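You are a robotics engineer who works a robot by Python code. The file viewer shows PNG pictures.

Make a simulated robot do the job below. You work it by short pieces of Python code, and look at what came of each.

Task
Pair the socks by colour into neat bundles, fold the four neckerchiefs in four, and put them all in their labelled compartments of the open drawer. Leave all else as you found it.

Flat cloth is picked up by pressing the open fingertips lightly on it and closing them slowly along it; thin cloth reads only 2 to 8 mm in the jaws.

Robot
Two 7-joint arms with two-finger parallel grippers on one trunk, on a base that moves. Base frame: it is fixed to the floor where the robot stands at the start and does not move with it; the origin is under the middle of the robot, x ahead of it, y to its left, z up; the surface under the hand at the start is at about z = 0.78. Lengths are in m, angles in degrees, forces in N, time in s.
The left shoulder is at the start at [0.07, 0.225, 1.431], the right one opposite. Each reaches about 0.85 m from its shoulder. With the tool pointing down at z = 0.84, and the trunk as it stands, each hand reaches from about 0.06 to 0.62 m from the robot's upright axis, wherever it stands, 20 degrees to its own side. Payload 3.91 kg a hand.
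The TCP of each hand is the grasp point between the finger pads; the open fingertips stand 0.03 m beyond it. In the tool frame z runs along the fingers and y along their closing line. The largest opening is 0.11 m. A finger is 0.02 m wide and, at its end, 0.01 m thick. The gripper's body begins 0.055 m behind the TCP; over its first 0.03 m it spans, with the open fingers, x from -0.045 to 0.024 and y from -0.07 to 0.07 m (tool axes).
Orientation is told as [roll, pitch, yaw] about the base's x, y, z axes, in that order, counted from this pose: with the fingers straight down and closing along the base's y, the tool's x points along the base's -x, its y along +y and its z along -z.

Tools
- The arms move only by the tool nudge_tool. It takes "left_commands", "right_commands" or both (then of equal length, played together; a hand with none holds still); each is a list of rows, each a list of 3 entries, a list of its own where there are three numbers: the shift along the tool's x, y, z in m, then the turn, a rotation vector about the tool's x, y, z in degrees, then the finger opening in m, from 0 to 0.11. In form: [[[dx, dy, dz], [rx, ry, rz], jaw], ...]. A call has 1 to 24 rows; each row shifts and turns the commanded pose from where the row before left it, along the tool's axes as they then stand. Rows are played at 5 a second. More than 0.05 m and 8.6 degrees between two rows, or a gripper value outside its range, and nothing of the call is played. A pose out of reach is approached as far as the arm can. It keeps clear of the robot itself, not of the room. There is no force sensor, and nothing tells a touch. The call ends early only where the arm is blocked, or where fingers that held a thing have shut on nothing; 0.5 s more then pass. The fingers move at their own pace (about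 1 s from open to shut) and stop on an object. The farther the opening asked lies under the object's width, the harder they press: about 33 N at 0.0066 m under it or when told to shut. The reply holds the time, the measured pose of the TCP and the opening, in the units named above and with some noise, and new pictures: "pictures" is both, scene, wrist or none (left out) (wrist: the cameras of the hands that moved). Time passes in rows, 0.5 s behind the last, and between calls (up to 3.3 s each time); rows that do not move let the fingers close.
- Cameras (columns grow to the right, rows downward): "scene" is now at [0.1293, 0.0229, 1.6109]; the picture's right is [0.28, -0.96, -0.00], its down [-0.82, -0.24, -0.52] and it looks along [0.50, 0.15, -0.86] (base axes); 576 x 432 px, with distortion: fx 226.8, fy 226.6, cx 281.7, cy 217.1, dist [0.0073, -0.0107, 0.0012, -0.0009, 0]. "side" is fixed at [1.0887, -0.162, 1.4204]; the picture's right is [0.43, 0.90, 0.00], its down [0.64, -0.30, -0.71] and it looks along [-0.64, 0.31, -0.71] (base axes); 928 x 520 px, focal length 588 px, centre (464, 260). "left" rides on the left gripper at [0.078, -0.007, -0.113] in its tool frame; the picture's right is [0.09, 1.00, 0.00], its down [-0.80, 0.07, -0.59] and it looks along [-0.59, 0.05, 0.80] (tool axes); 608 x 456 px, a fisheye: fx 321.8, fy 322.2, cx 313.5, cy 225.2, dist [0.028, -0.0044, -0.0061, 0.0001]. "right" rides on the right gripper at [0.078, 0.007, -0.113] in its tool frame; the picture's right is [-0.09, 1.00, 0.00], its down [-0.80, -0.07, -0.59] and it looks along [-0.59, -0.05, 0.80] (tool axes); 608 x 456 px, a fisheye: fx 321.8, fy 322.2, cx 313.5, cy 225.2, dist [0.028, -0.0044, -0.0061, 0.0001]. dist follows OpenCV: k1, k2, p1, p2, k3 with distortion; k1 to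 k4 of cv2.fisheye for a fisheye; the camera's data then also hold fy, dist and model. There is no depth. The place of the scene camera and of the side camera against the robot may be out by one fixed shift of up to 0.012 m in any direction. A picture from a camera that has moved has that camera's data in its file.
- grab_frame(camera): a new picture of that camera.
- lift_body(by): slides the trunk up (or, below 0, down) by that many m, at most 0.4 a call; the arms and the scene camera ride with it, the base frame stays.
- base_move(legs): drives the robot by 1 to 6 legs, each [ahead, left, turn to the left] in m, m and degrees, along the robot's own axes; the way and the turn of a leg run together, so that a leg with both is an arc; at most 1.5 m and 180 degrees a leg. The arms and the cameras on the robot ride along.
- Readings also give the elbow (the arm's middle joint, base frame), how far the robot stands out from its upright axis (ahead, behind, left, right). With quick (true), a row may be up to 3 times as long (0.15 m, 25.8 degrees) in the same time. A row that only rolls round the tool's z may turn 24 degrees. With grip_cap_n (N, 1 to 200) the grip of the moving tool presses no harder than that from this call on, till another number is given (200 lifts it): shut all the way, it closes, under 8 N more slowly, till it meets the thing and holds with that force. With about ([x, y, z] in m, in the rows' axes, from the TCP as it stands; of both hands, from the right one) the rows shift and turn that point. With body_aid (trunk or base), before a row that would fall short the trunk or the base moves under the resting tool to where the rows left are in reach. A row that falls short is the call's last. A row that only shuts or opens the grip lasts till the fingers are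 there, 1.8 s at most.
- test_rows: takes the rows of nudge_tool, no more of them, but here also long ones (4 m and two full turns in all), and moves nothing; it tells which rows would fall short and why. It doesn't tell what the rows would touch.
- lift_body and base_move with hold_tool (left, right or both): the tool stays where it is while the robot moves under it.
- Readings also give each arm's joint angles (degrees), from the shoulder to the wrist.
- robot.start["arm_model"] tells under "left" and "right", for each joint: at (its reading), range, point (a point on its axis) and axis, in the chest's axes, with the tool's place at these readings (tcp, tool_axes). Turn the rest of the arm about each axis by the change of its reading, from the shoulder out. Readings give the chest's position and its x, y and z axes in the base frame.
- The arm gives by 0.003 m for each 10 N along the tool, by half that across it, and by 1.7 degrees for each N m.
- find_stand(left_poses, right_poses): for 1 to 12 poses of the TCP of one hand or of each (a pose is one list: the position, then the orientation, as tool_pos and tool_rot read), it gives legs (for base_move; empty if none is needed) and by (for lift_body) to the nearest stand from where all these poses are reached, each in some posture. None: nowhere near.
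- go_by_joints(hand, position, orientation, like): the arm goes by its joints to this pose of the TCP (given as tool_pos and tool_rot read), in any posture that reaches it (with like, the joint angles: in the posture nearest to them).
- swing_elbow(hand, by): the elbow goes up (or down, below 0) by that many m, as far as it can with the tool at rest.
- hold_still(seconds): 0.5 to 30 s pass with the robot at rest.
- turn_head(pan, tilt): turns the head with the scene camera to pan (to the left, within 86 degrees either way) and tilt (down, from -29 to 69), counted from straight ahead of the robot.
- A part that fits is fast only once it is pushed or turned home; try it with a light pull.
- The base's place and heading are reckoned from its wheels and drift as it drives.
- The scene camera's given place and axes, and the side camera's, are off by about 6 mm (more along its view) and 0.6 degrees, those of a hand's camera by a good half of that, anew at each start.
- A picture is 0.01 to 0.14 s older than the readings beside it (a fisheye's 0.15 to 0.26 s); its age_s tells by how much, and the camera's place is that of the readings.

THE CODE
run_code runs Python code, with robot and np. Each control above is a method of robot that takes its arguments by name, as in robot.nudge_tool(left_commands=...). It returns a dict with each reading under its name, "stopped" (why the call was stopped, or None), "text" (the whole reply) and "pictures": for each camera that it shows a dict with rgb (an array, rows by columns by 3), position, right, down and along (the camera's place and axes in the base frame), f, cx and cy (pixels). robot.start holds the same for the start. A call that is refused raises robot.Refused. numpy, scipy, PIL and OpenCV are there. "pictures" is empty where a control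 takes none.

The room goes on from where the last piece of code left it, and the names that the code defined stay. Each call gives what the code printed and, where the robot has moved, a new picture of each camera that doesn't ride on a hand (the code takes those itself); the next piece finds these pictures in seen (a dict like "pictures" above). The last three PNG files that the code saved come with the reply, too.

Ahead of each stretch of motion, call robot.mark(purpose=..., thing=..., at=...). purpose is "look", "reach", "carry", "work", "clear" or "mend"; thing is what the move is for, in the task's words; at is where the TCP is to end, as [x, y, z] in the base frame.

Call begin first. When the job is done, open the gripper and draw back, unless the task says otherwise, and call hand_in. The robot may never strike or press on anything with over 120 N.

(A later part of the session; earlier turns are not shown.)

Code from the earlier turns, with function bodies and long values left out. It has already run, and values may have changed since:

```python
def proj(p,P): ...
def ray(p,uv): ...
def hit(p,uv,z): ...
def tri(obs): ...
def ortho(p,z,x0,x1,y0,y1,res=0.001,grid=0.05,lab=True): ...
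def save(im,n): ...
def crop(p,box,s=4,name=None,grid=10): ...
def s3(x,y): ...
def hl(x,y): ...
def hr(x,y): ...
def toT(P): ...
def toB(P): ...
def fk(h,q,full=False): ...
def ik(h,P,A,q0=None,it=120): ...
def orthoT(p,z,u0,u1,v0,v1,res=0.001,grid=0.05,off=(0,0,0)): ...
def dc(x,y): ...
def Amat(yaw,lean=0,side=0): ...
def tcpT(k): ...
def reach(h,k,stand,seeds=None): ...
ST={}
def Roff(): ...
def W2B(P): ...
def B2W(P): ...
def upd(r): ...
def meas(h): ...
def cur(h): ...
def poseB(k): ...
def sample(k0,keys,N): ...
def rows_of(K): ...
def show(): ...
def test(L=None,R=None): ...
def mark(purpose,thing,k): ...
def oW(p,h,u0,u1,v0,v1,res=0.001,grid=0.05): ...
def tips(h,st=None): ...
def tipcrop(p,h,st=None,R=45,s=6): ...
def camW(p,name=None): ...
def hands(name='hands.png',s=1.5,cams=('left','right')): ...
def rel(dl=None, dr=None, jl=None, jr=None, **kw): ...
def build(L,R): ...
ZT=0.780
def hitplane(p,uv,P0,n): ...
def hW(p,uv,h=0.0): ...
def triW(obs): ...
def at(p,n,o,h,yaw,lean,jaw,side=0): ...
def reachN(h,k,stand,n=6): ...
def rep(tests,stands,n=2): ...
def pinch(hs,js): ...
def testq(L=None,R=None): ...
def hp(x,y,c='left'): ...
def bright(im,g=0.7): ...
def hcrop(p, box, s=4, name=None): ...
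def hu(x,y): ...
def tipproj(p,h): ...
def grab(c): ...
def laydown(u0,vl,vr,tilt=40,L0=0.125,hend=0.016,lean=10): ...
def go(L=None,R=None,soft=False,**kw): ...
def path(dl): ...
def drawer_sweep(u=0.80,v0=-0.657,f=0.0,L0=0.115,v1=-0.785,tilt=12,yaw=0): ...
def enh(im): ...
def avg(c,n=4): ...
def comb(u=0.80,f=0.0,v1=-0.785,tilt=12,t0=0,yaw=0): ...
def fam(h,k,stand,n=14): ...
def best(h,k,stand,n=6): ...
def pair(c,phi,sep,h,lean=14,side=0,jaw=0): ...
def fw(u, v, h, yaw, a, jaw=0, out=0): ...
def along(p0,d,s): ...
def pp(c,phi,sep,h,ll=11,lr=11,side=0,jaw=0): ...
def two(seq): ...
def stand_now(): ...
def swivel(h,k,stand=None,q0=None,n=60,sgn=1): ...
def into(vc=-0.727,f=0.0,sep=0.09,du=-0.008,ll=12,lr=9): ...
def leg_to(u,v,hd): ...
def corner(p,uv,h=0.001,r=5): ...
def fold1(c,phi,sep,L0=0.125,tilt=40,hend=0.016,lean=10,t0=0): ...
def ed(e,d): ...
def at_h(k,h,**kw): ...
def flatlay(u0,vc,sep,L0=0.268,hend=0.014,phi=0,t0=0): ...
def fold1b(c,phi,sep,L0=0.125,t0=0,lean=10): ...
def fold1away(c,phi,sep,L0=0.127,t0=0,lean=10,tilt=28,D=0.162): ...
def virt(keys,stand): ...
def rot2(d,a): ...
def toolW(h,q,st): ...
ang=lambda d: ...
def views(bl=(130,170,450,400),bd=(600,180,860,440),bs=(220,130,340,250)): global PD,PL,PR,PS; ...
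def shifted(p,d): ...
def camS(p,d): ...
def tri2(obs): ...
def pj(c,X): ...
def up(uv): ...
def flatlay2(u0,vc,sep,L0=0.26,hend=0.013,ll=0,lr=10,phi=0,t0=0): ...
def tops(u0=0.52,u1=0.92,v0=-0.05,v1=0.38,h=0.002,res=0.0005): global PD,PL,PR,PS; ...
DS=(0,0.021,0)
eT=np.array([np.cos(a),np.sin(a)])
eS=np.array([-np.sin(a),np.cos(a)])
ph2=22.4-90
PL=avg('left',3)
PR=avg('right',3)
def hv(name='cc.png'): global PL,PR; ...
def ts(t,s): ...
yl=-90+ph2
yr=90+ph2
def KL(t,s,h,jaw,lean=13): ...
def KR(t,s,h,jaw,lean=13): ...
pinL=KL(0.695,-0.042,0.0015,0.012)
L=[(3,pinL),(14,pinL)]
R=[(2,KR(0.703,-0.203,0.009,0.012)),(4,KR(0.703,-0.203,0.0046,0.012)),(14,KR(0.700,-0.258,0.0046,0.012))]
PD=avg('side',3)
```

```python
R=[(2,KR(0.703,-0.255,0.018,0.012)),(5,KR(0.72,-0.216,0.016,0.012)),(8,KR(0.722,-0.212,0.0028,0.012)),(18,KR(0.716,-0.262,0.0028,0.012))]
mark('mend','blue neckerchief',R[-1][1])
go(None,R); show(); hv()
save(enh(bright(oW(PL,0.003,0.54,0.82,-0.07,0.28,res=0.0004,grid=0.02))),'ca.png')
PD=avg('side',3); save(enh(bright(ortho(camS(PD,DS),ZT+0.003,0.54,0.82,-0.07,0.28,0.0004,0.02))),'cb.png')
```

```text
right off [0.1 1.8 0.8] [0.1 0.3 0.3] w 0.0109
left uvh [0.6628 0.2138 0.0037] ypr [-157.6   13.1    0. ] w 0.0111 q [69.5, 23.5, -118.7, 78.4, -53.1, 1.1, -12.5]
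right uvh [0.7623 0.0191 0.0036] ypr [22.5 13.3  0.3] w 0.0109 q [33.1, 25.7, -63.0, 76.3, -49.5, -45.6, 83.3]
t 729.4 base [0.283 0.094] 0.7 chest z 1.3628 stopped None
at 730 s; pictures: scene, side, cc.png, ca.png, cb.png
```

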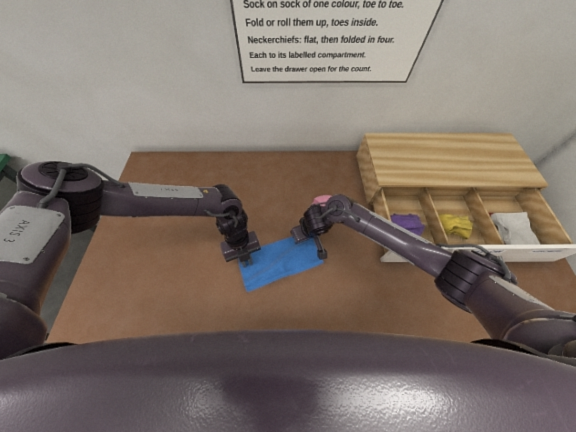

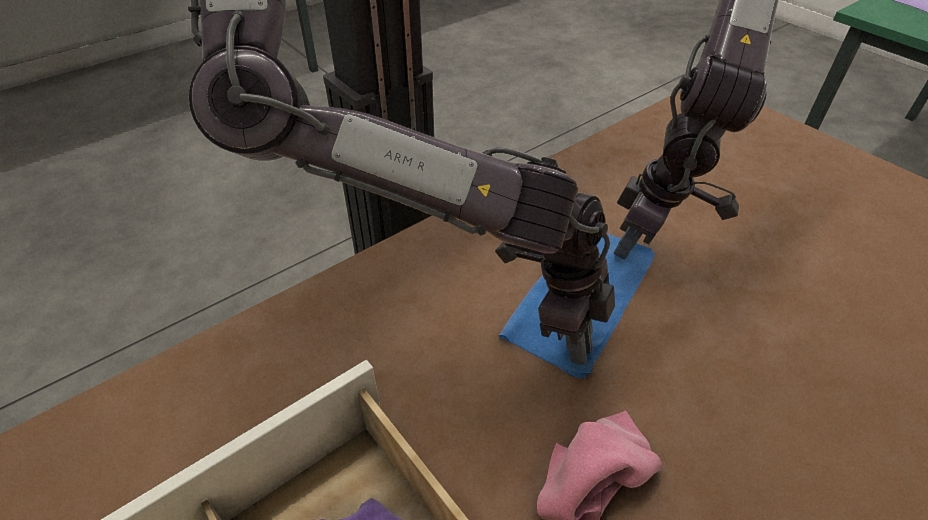

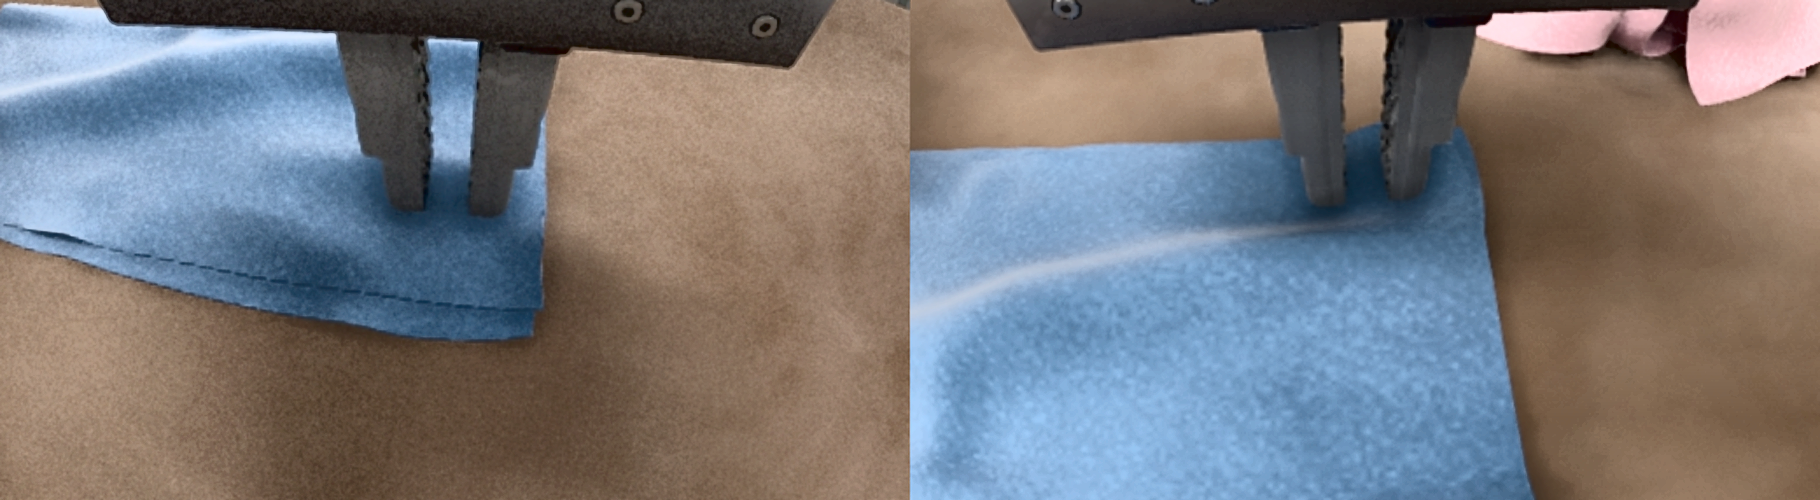

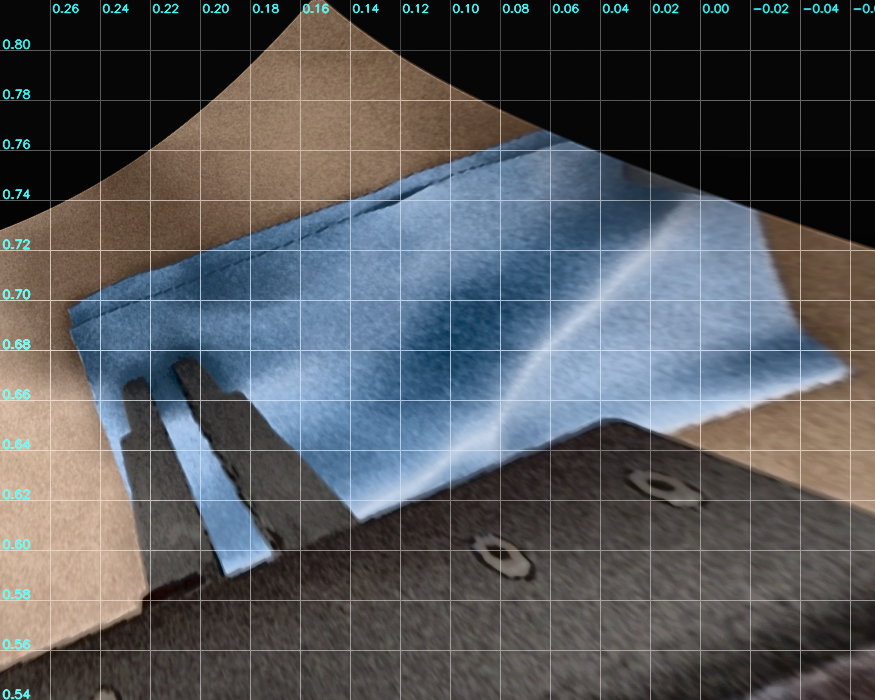

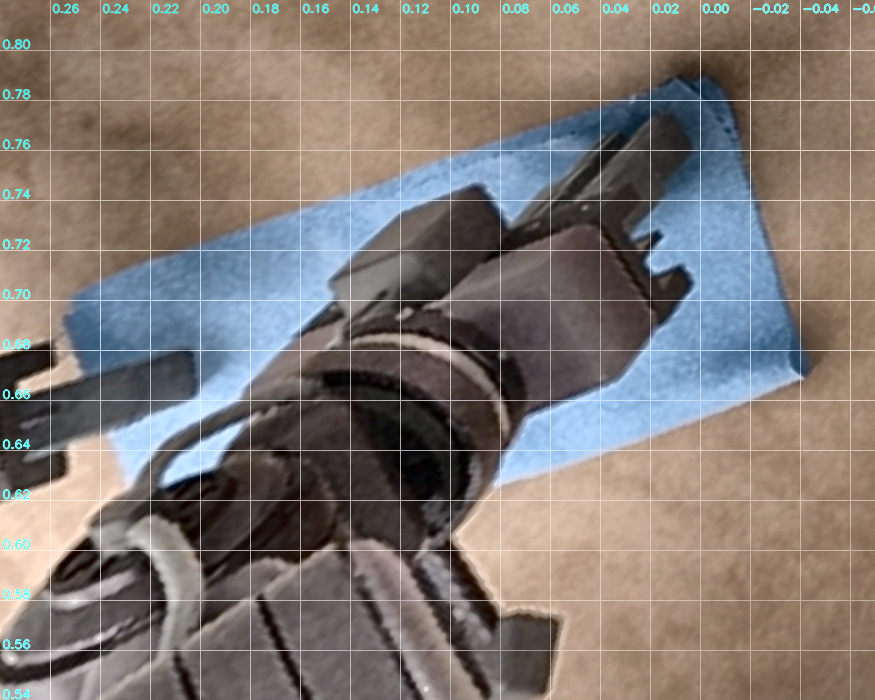

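```python
L=[(3,KL(0.697,-0.043,0.03,0.014)),(8,KL(0.712,-0.095,0.042,0.03)),(13,KL(0.708,-0.150,0.024,0.04))]
R=[(3,KR(0.712,-0.262,0.03,0.014)),(8,KR(0.635,-0.225,0.046,0.03)),(13,KR(0.624,-0.147,0.028,0.04))]
print(testq(L,R))
mark('reach','blue neckerchief',R[-1][1])
go(L,R); show(); hv()
save(enh(bright(oW(PL,0.003,0.54,0.82,-0.07,0.28,res=0.0004,grid=0.02))),'ca.png')
save(enh(bright(oW(PR,0.003,0.54,0.82,-0.07,0.28,res=0.0004,grid=0.02))),'cb.png')
```

```text
every row is in reach
   left off [-0.3  0.4  0.2] [ 0.  -0.2  0. ] w 0.041
   right off [ 0.9 -1.7 -1.1] [-0.4 -0.5  0. ] w 0.0409
left uvh [0.7136 0.1191 0.0242] ypr [-157.6   12.8    0. ] w 0.041 q [69.8, 5.8, -114.9, 60.6, -59.3, 7.3, -10.6]
right uvh [0.6355 0.0891 0.0269] ypr [22.  12.5  0. ] w 0.0409 q [23.4, 24.1, -67.1, 95.3, -53.1, -62.8, 98.4]
t 733.1 base [0.283 0.093] 0.7 chest z 1.3628 stopped None
at 733 s; pictures: scene, side, cc.png, ca.png, cb.png
```

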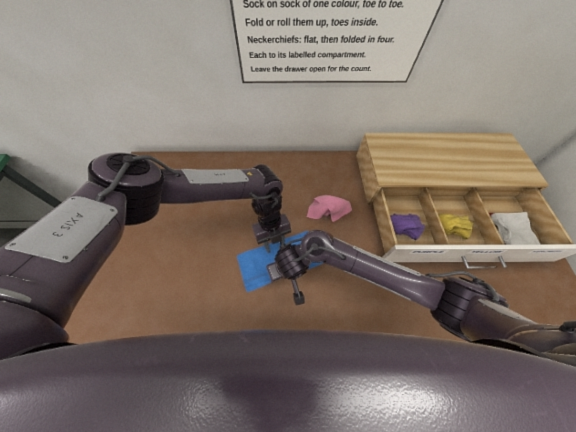

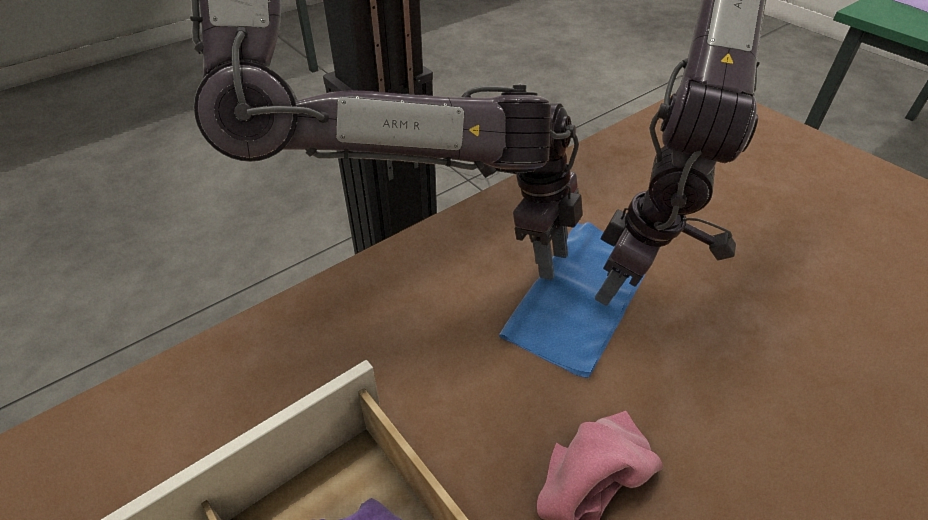

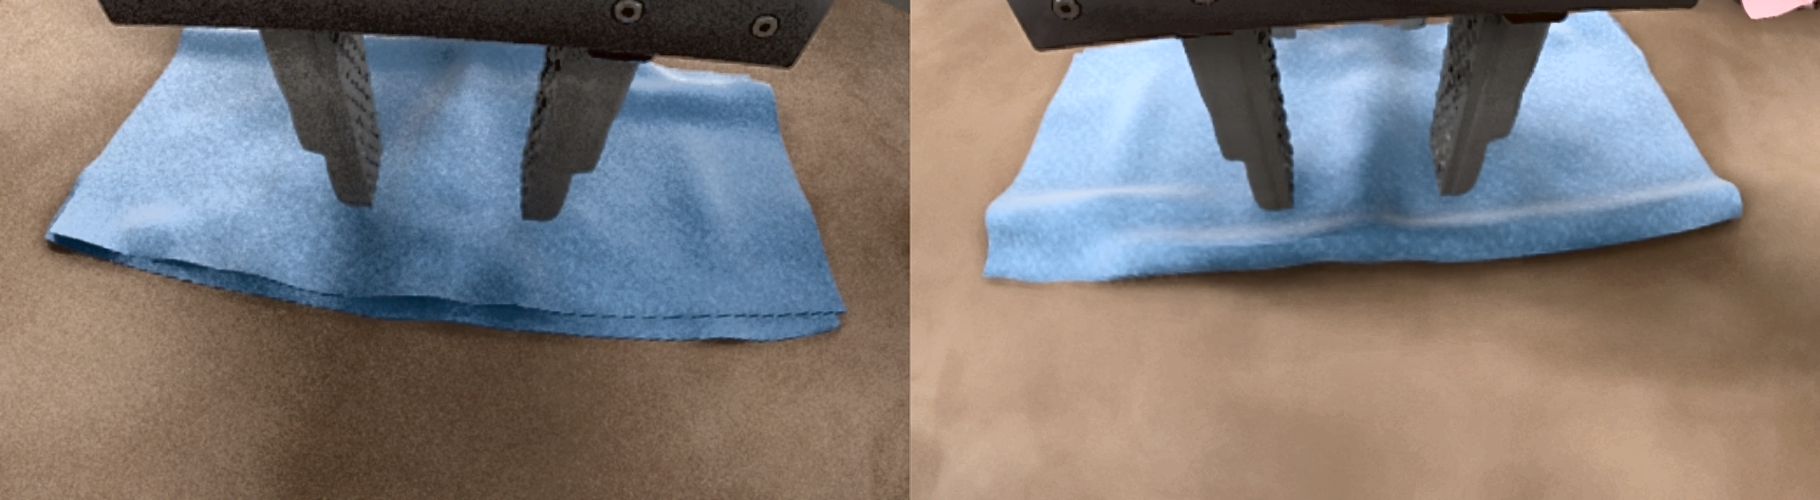

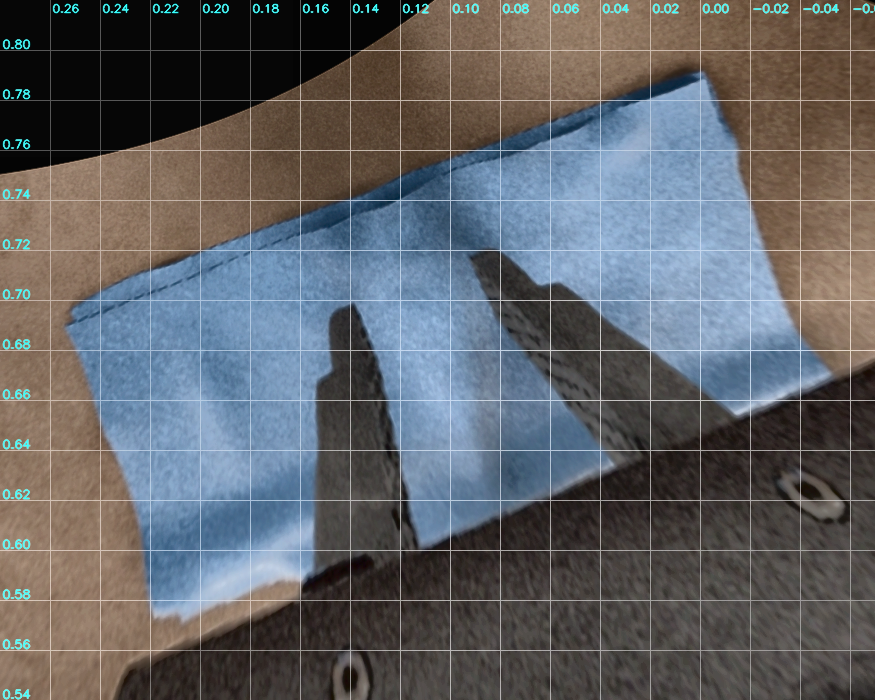

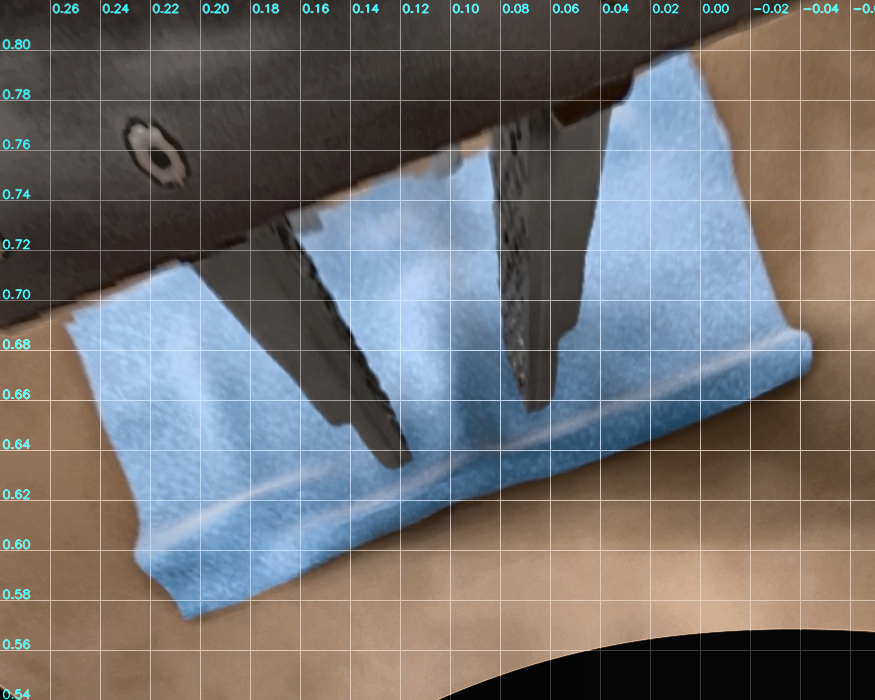

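```python
gl=KL(0.709,-0.1545,0.001,0.04); gr=KR(0.629,-0.150,0.001,0.04)
L=[(2,at_h(gl,0.012)),(5,gl)]; R=[(2,at_h(gr,0.014)),(5,gr)]
print(testq(L,R))
mark('reach','blue neckerchief',gr)
go(L,R); show()
js=[0.03,0.02,0.012,0]; d=[(0,0,0)]*4; t0=ST['t']
r=rel(d,d,js,js,grip_cap_n=200); print(ST['left_width'],ST['right_width'],ST['t']-t0); print(r['text'][:600])
hv()
```

```text
every row is in reach
   left off [ 0.8 -0.5  2.7] [-0.1 -0.1  0.1] w 0.0302
   right off [0.1 0.3 2.6] [ 0.2  0.3 -0.1] w 0.0379
left uvh [0.7173 0.1143 0.0037] ypr [-1.577e+02  1.290e+01  1.000e-01] w 0.0302 q [67.1, 2.1, -116.4, 53.1, -57.9, 9.2, -13.2]
right uvh [0.6404 0.0901 0.0036] ypr [22.6 13.3 -0.1] w 0.0379 q [25.4, 24.4, -72.2, 91.3, -44.2, -59.2, 93.1]
t 734.8 base [0.283 0.093] 0.7 chest z 1.3629 stopped None
0.0085 0.0021 11.300000000000068
t: 746.1
left_tool_pos: [0.6765, 0.2815, 0.8129]
left_tool_rot: [0.1, -13.1, -144.1]
left_width: 0.0085
left_joint angles: [67.1, 2.3, -116.2, 53.2, -58.0, 9.2, -13.1]
left_elbow: [0.531, 0.454, 1.238]
right_tool_pos: [0.597, 0.2322, 0.8129]
right_tool_rot: [-0.4, -13.3, 36.1]
right_width: 0.0021
right_joint angles: [25.4, 24.2, -72.2, 91.4, -44.2, -59.6, 93.0]
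right_elbow: [0.523, -0.115, 1.111]
left joints allow a turn about the tool's z of: [180.0, -260.0]
right joints allow a turn about the tool's z of: [200.0, -330.0]
trunk travel left (down, up): [-0.858, 0.082]
robot x, y, heading: [0.2
at 746 s; pictures: scene, side, cc.png
```

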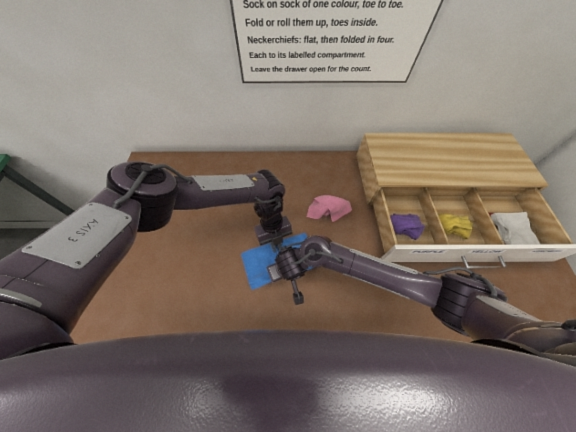

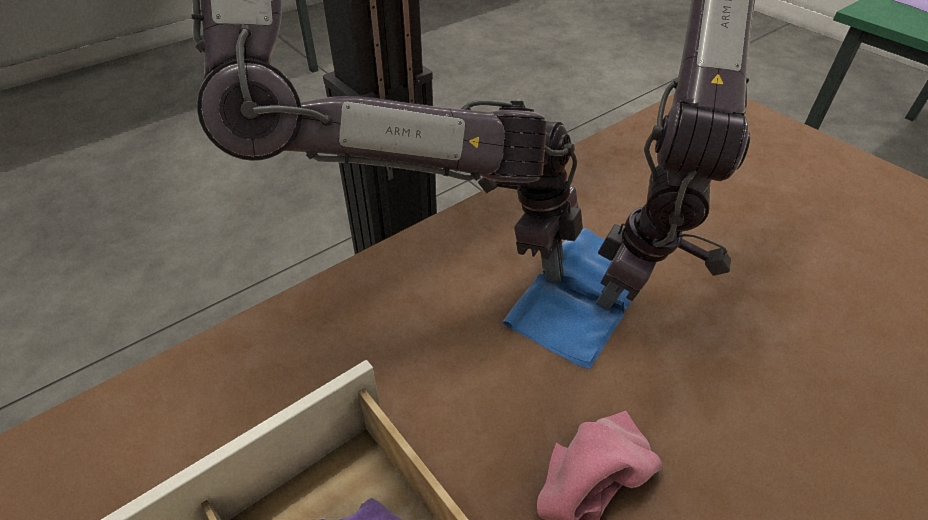

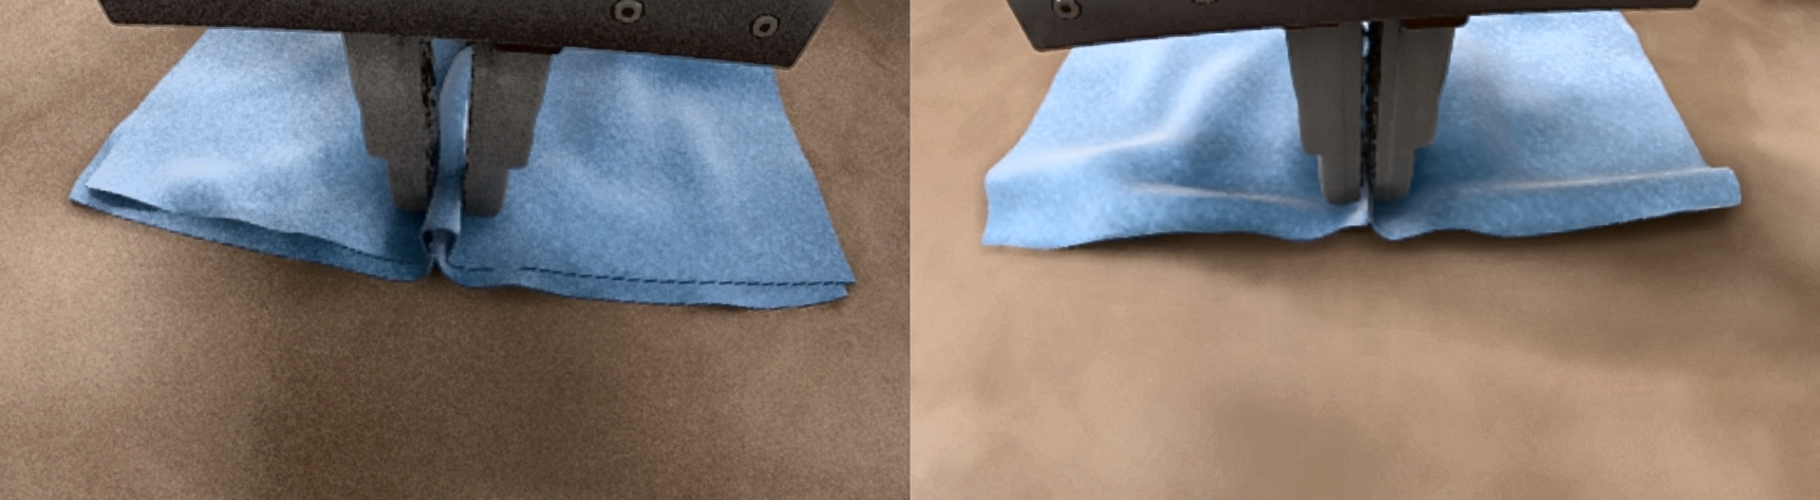

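```python
PL=avg('left',10)
save(enh(hcrop(PL,(250,235,340,345),9)),'ca.png')
PD=avg('side',8); save(enh(bright(crop(PD,(580,270,650,330),14))),'cb.png')
print(r['text'][600:])
```

```text
537, 0.1566, 14.1]
stands out: [0.56, 0.26, 0.3, 0.4]
chest position: [0.2557, 0.1578, 1.3628]
chest axes: [[0.9696, 0.2448, -0.0029], [-0.2448, 0.9696, 0.0004], [0.0029, 0.0003, 1.0]]
head pan, tilt: [0.0, 59.9]
at 746 s; pictures: ca.png, cb.png
```

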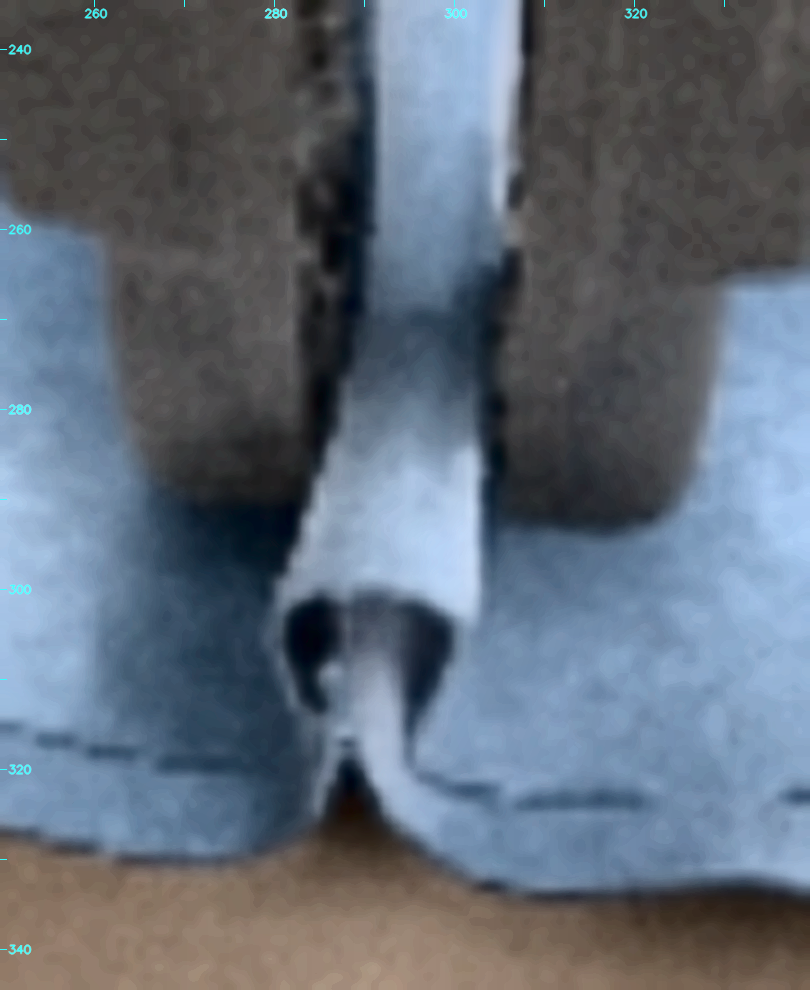

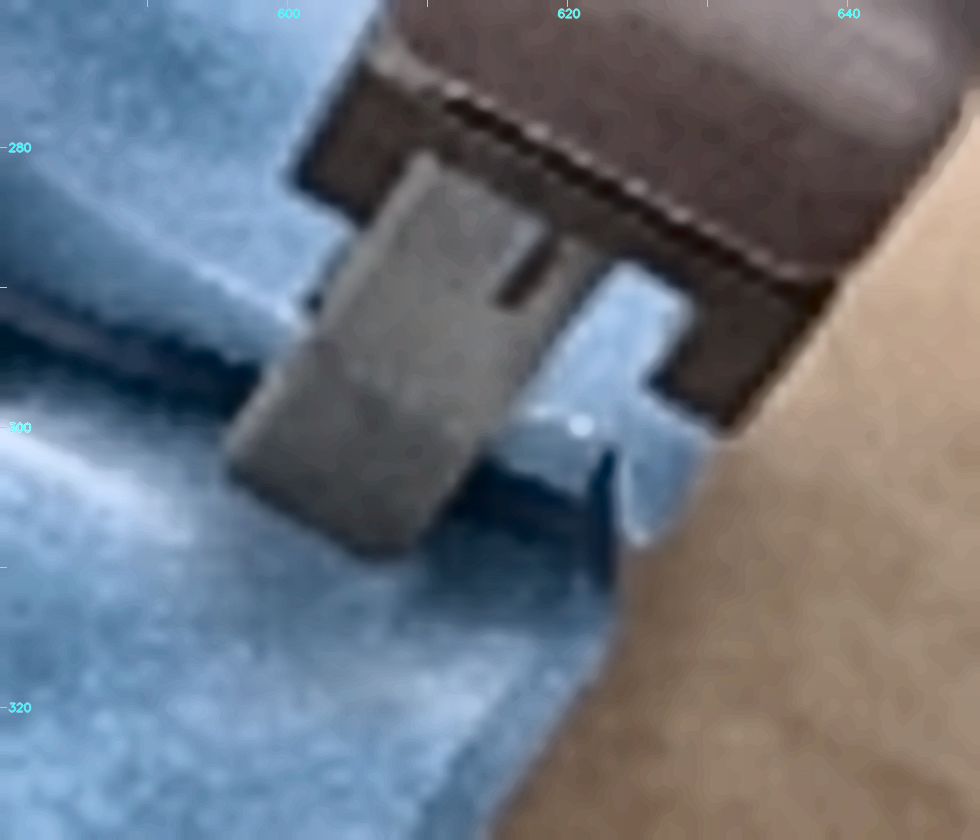

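```python
c0=cur('left'); s0=c0[:2]@eS; t0_=c0[:2]@eT; print(s0,t0_)
g2=KL(t0_-0.0005,s0+0.0045,0.001,0.027)
mark('mend','blue neckerchief',g2)
go([(1,KL(t0_,s0,0.007,0.014)),(3,KL(t0_,s0+0.002,0.008,0.027)),(5,at_h(g2,0.007)),(7,g2)],None); show()
hv('ca.png')
pinch('l',[0.018,0])
hv()
PL=avg('left',6); save(enh(hcrop(PL,(250,235,340,345),9)),'cb.png')
```

```text
-0.15511710993283723 0.7093660386612723
   left off [ 0.1 -0.1  2.7] [0.2 0.1 0. ] w 0.0265
left uvh [0.7151 0.1183 0.0037] ypr [-157.4   13.1    0. ] w 0.0265 q [67.1, 3.2, -116.0, 54.4, -57.9, 8.6, -13.0]
right uvh [0.6408 0.09   0.0036] ypr [22.7 13.3 -0.4] w 0.002 q [25.3, 24.3, -72.2, 91.4, -44.2, -59.6, 93.0]
t 748.2 base [0.283 0.094] 0.7 chest z 1.363 stopped None
pinch 0.0025 0.002 2.1
at 750 s; pictures: scene, side, ca.png, cc.png, cb.png
```

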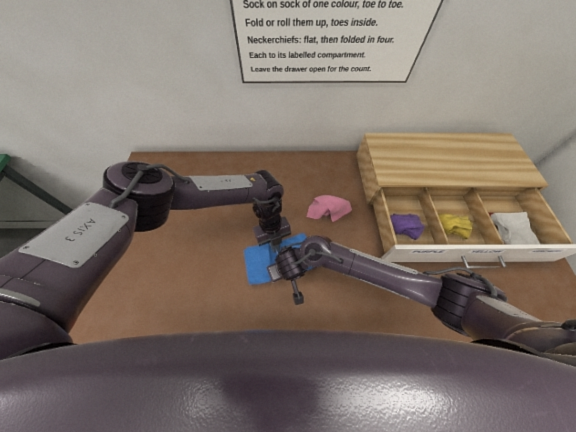

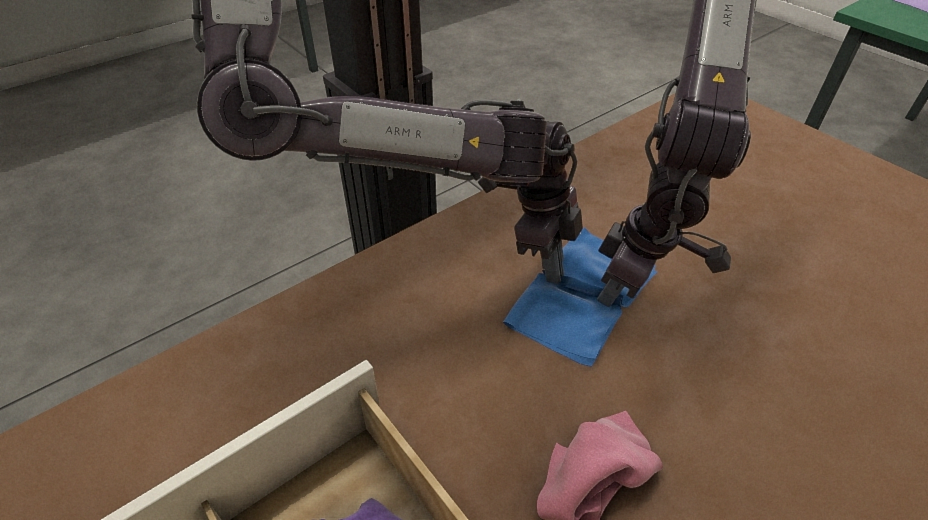

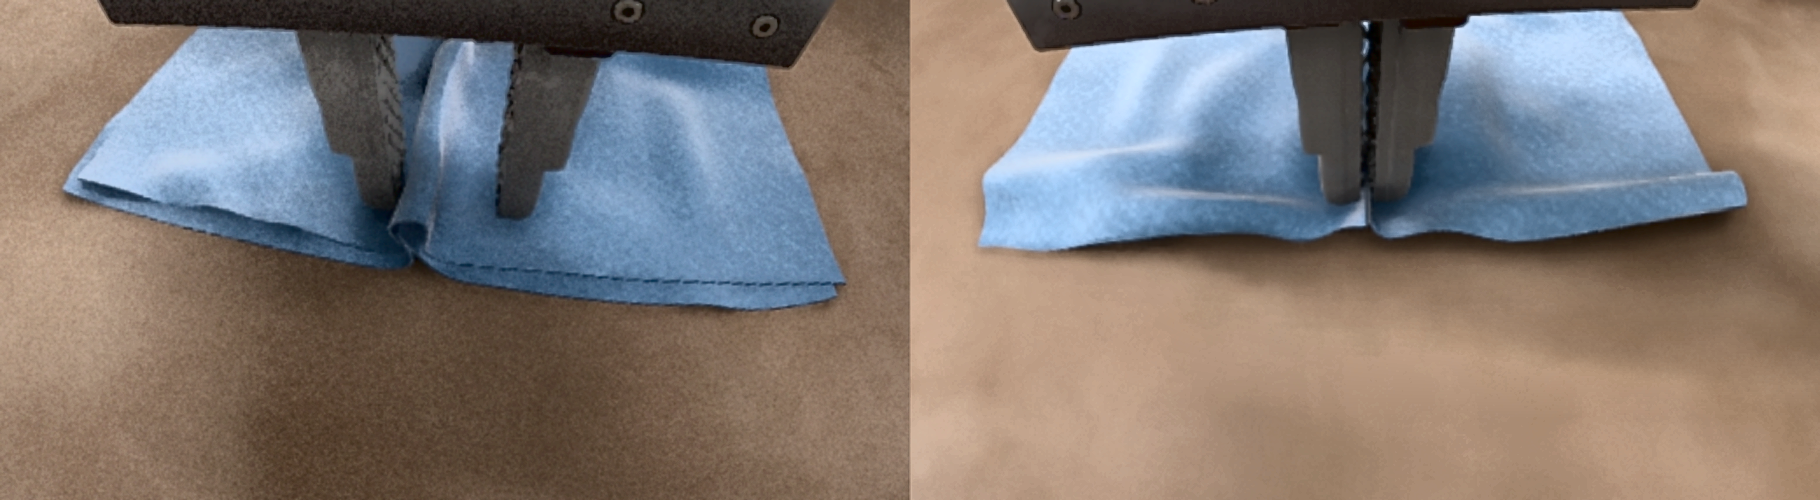

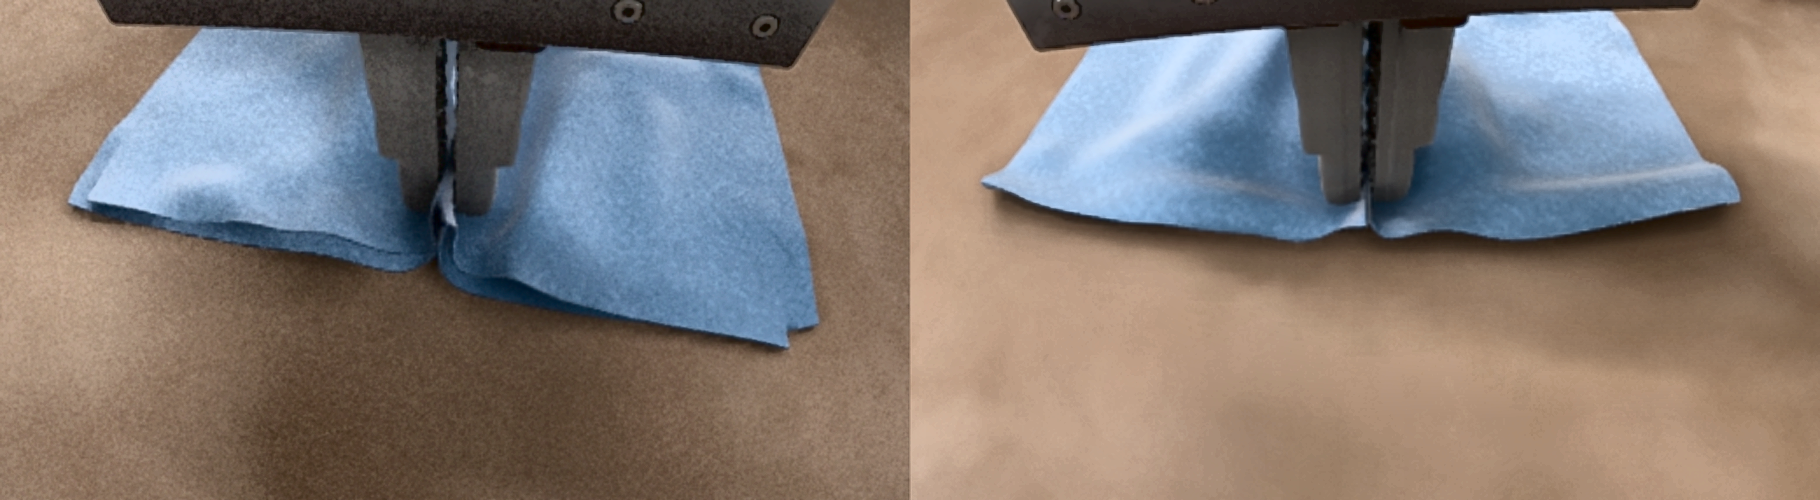

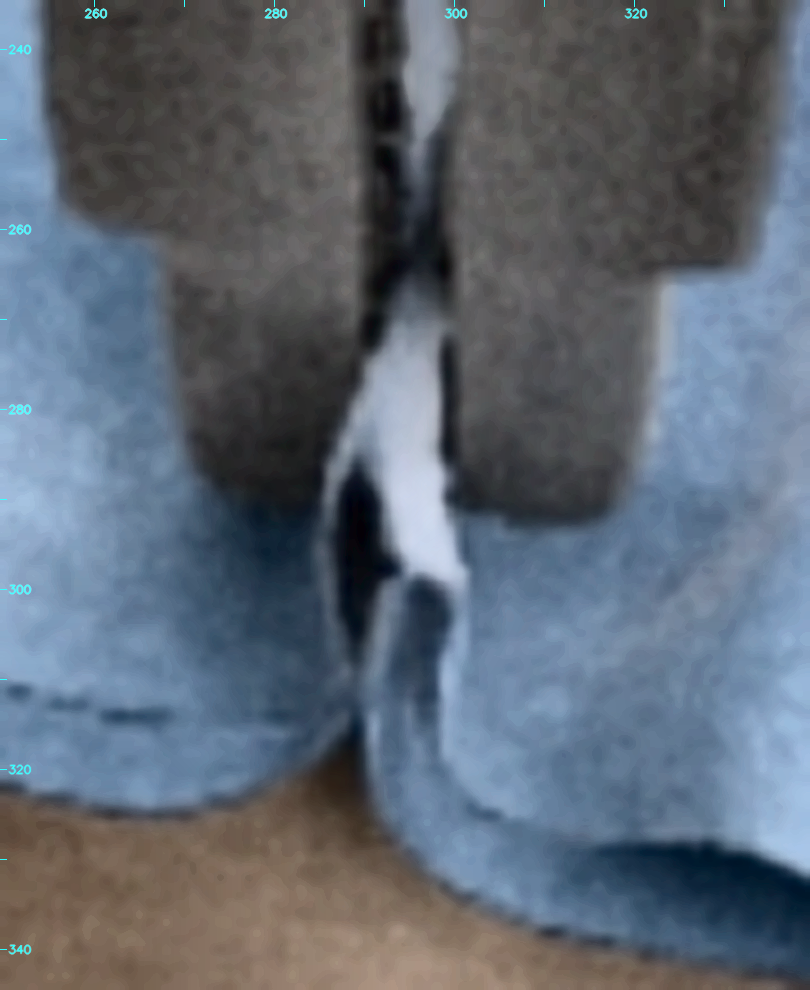

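```python
cl=cur('left'); cr=cur('right'); cm=(cl[:2]+cr[:2])/2; d=cl[:2]-cr[:2]; sep2=np.linalg.norm(d); phc=np.degrees(np.arctan2(d[1],d[0]))-90
print(cm,sep2,phc)
mark('work','blue neckerchief',pp(cm,phc,sep2,0.18,13,13)[1])
go(*two([(2,pp(cm,phc,sep2,0.018,13,13)),(6,pp(cm,phc+1,sep2+0.001,0.07,13,13))])); show(); hv()
```

```text
[0.67792039 0.10399931] 0.07929684081784055 -69.46243001752664
   left off [-0.2  1.  -0.1] [-0.1  0.1  0.1] w 0.0025
   right off [-0.6 -1.1 -0.5] [-0.2 -0.1 -0. ] w 0.002
left uvh [0.7151 0.1197 0.0699] ypr [-1.586e+02  1.310e+01  1.000e-01] w 0.0025 q [75.3, 9.1, -113.3, 69.1, -62.7, 8.0, -7.7]
right uvh [0.64   0.0882 0.0695] ypr [21.3 12.9 -0. ] w 0.002 q [20.1, 21.3, -56.8, 100.0, -69.8, -68.2, 107.3]
t 751.9 base [0.283 0.094] 0.7 chest z 1.3629 stopped None
at 752 s; pictures: scene, side, cc.png
```

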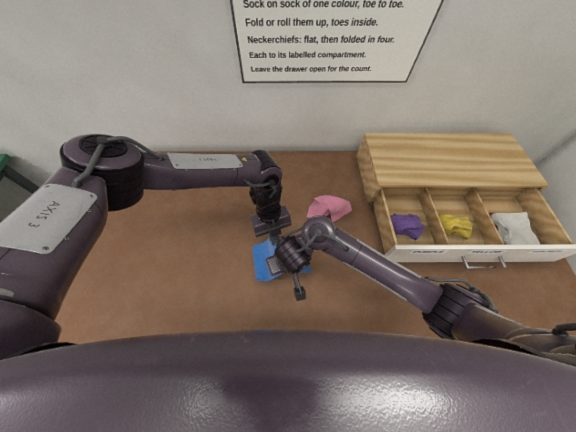

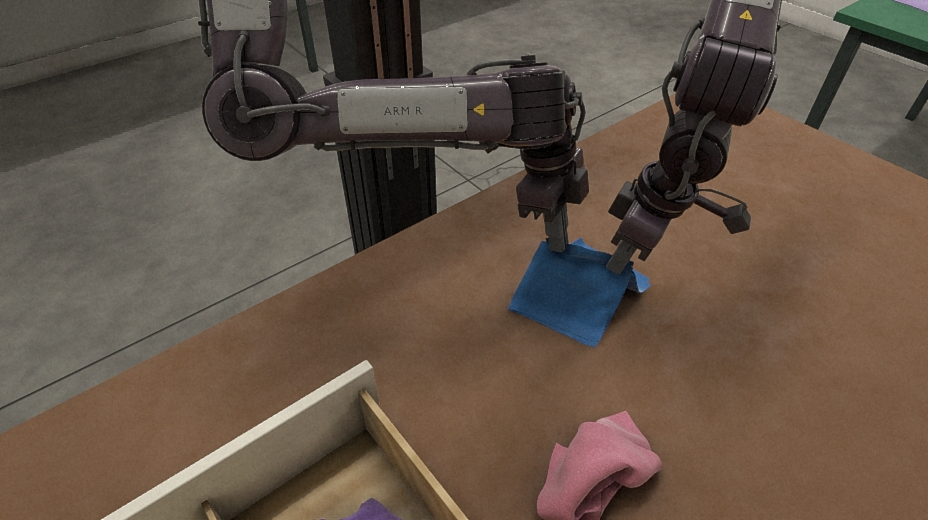

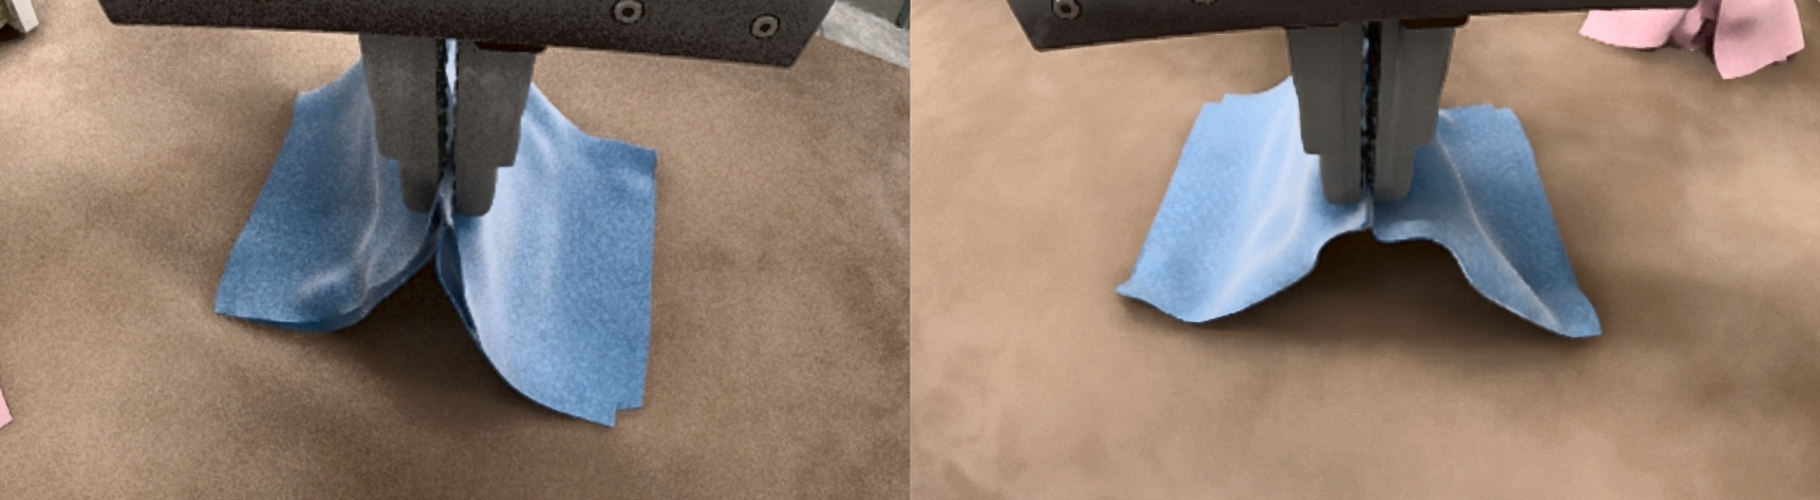

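```python
sep=0.081
seq=[(4,pp(cm+[0.003,-0.005],phc+5,sep,0.13,13,13,2)),(10,pp((0.69,0.06),-40,sep,0.172,13,12,8)),(19,pp((0.69,0.0),-2,sep,0.18,13,11,15))]
print(testq(*two(seq)))
for stand,ll,lr in[((0.27,-0.59,-8),13,10),((0.29,-0.57,-7.5),16,8),((0.28,-0.58,-8),14,10)]:
    Li,Ri=into(-0.728,0.018,sep,-0.008,ll,lr)
    Lv=virt(Li,stand); Rv=virt(Ri,stand)
    L,R=two(seq)
    print(stand,testq(L+[(t+19,k) for t,k in Lv],R+[(t+19,k) for t,k in Rv]))
    print('   start',np.round(Lv[0][1],3),np.round(Rv[0][1],3))
```

```text
every row is in reach
(0.27, -0.59, -8) every row is in reach
   start [ 7.16e-01  6.50e-02  1.78e-01 -8.43e+01  1.30e+01  1.20e+01  0.00e+00] [ 7.25e-01 -1.50e-02  1.78e-01  9.57e+01  1.00e+01 -1.20e+01  0.00e+00]
(0.29, -0.57, -7.5) every row is in reach
   start [ 6.99e-01  3.90e-02  1.78e-01 -8.48e+01  1.60e+01  1.20e+01  0.00e+00] [ 7.07e-01 -4.20e-02  1.78e-01  9.52e+01  8.00e+00 -1.20e+01  0.00e+00]
(0.28, -0.58, -8) every row is in reach
   start [ 7.08e-01  5.40e-02  1.78e-01 -8.43e+01  1.40e+01  1.20e+01  0.00e+00] [ 7.16e-01 -2.70e-02  1.78e-01  9.57e+01  1.00e+01 -1.20e+01  0.00e+00]
at 752 s; pictures: scene, side
```

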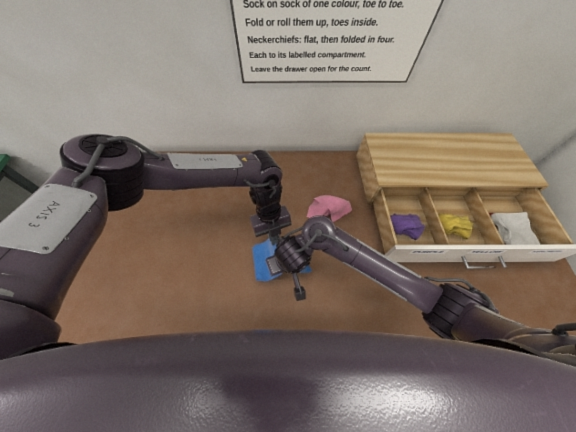

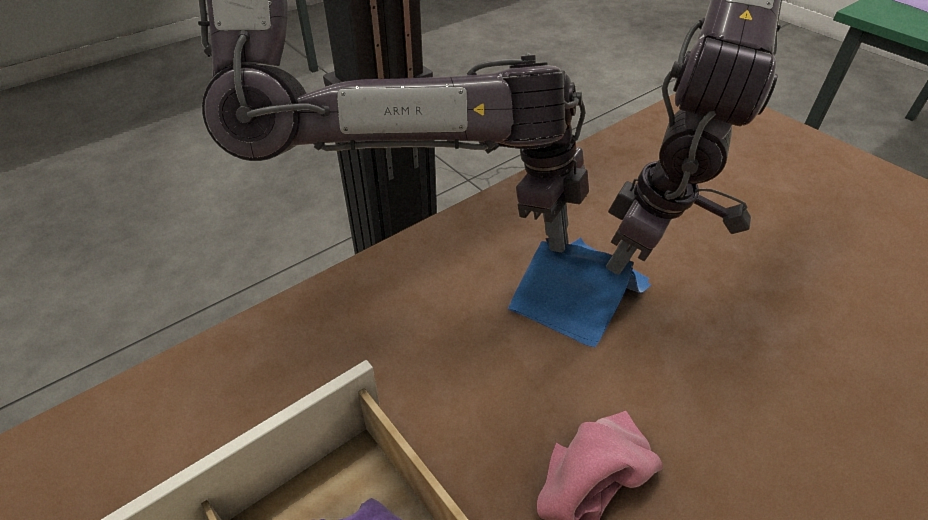

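```python
seq=[(4,pp(cm+[0.003,-0.005],phc+5,sep,0.13,13,13,2)),(10,pp((0.688,0.065),-38,sep,0.172,13,12,8)),(19,pp((0.688,0.012),2,sep,0.18,14,11,15))]
print(testq(*two(seq)))
mark('work','blue neckerchief',seq[-1][1][1])
go(*two(seq)); show(); hv()
PD=avg('side',3); save(enh(bright(crop(PD,(460,160,660,360),4))),'cb.png')
```

```text
every row is in reach
   left off [-0.4 -1.6 -0.5] [ 0.  -0.4  0.2] w 0.0025
   right off [1.  1.3 0.7] [-0.1  0.1 -0. ] w 0.002
left uvh [0.6862 0.0509 0.1795] ypr [-88.   13.6  15.2] w 0.0025 q [72.6, 19.2, -96.4, 107.3, -67.1, -33.8, 83.6]
right uvh [ 0.6904 -0.0272  0.1807] ypr [ 91.9  11.1 -15. ] w 0.002 q [80.1, 53.0, -105.4, 122.9, -55.5, -26.5, 61.8]
t 756.6 base [0.283 0.094] 0.7 chest z 1.3621 stopped None
at 757 s; pictures: scene, side, cc.png, cb.png
```

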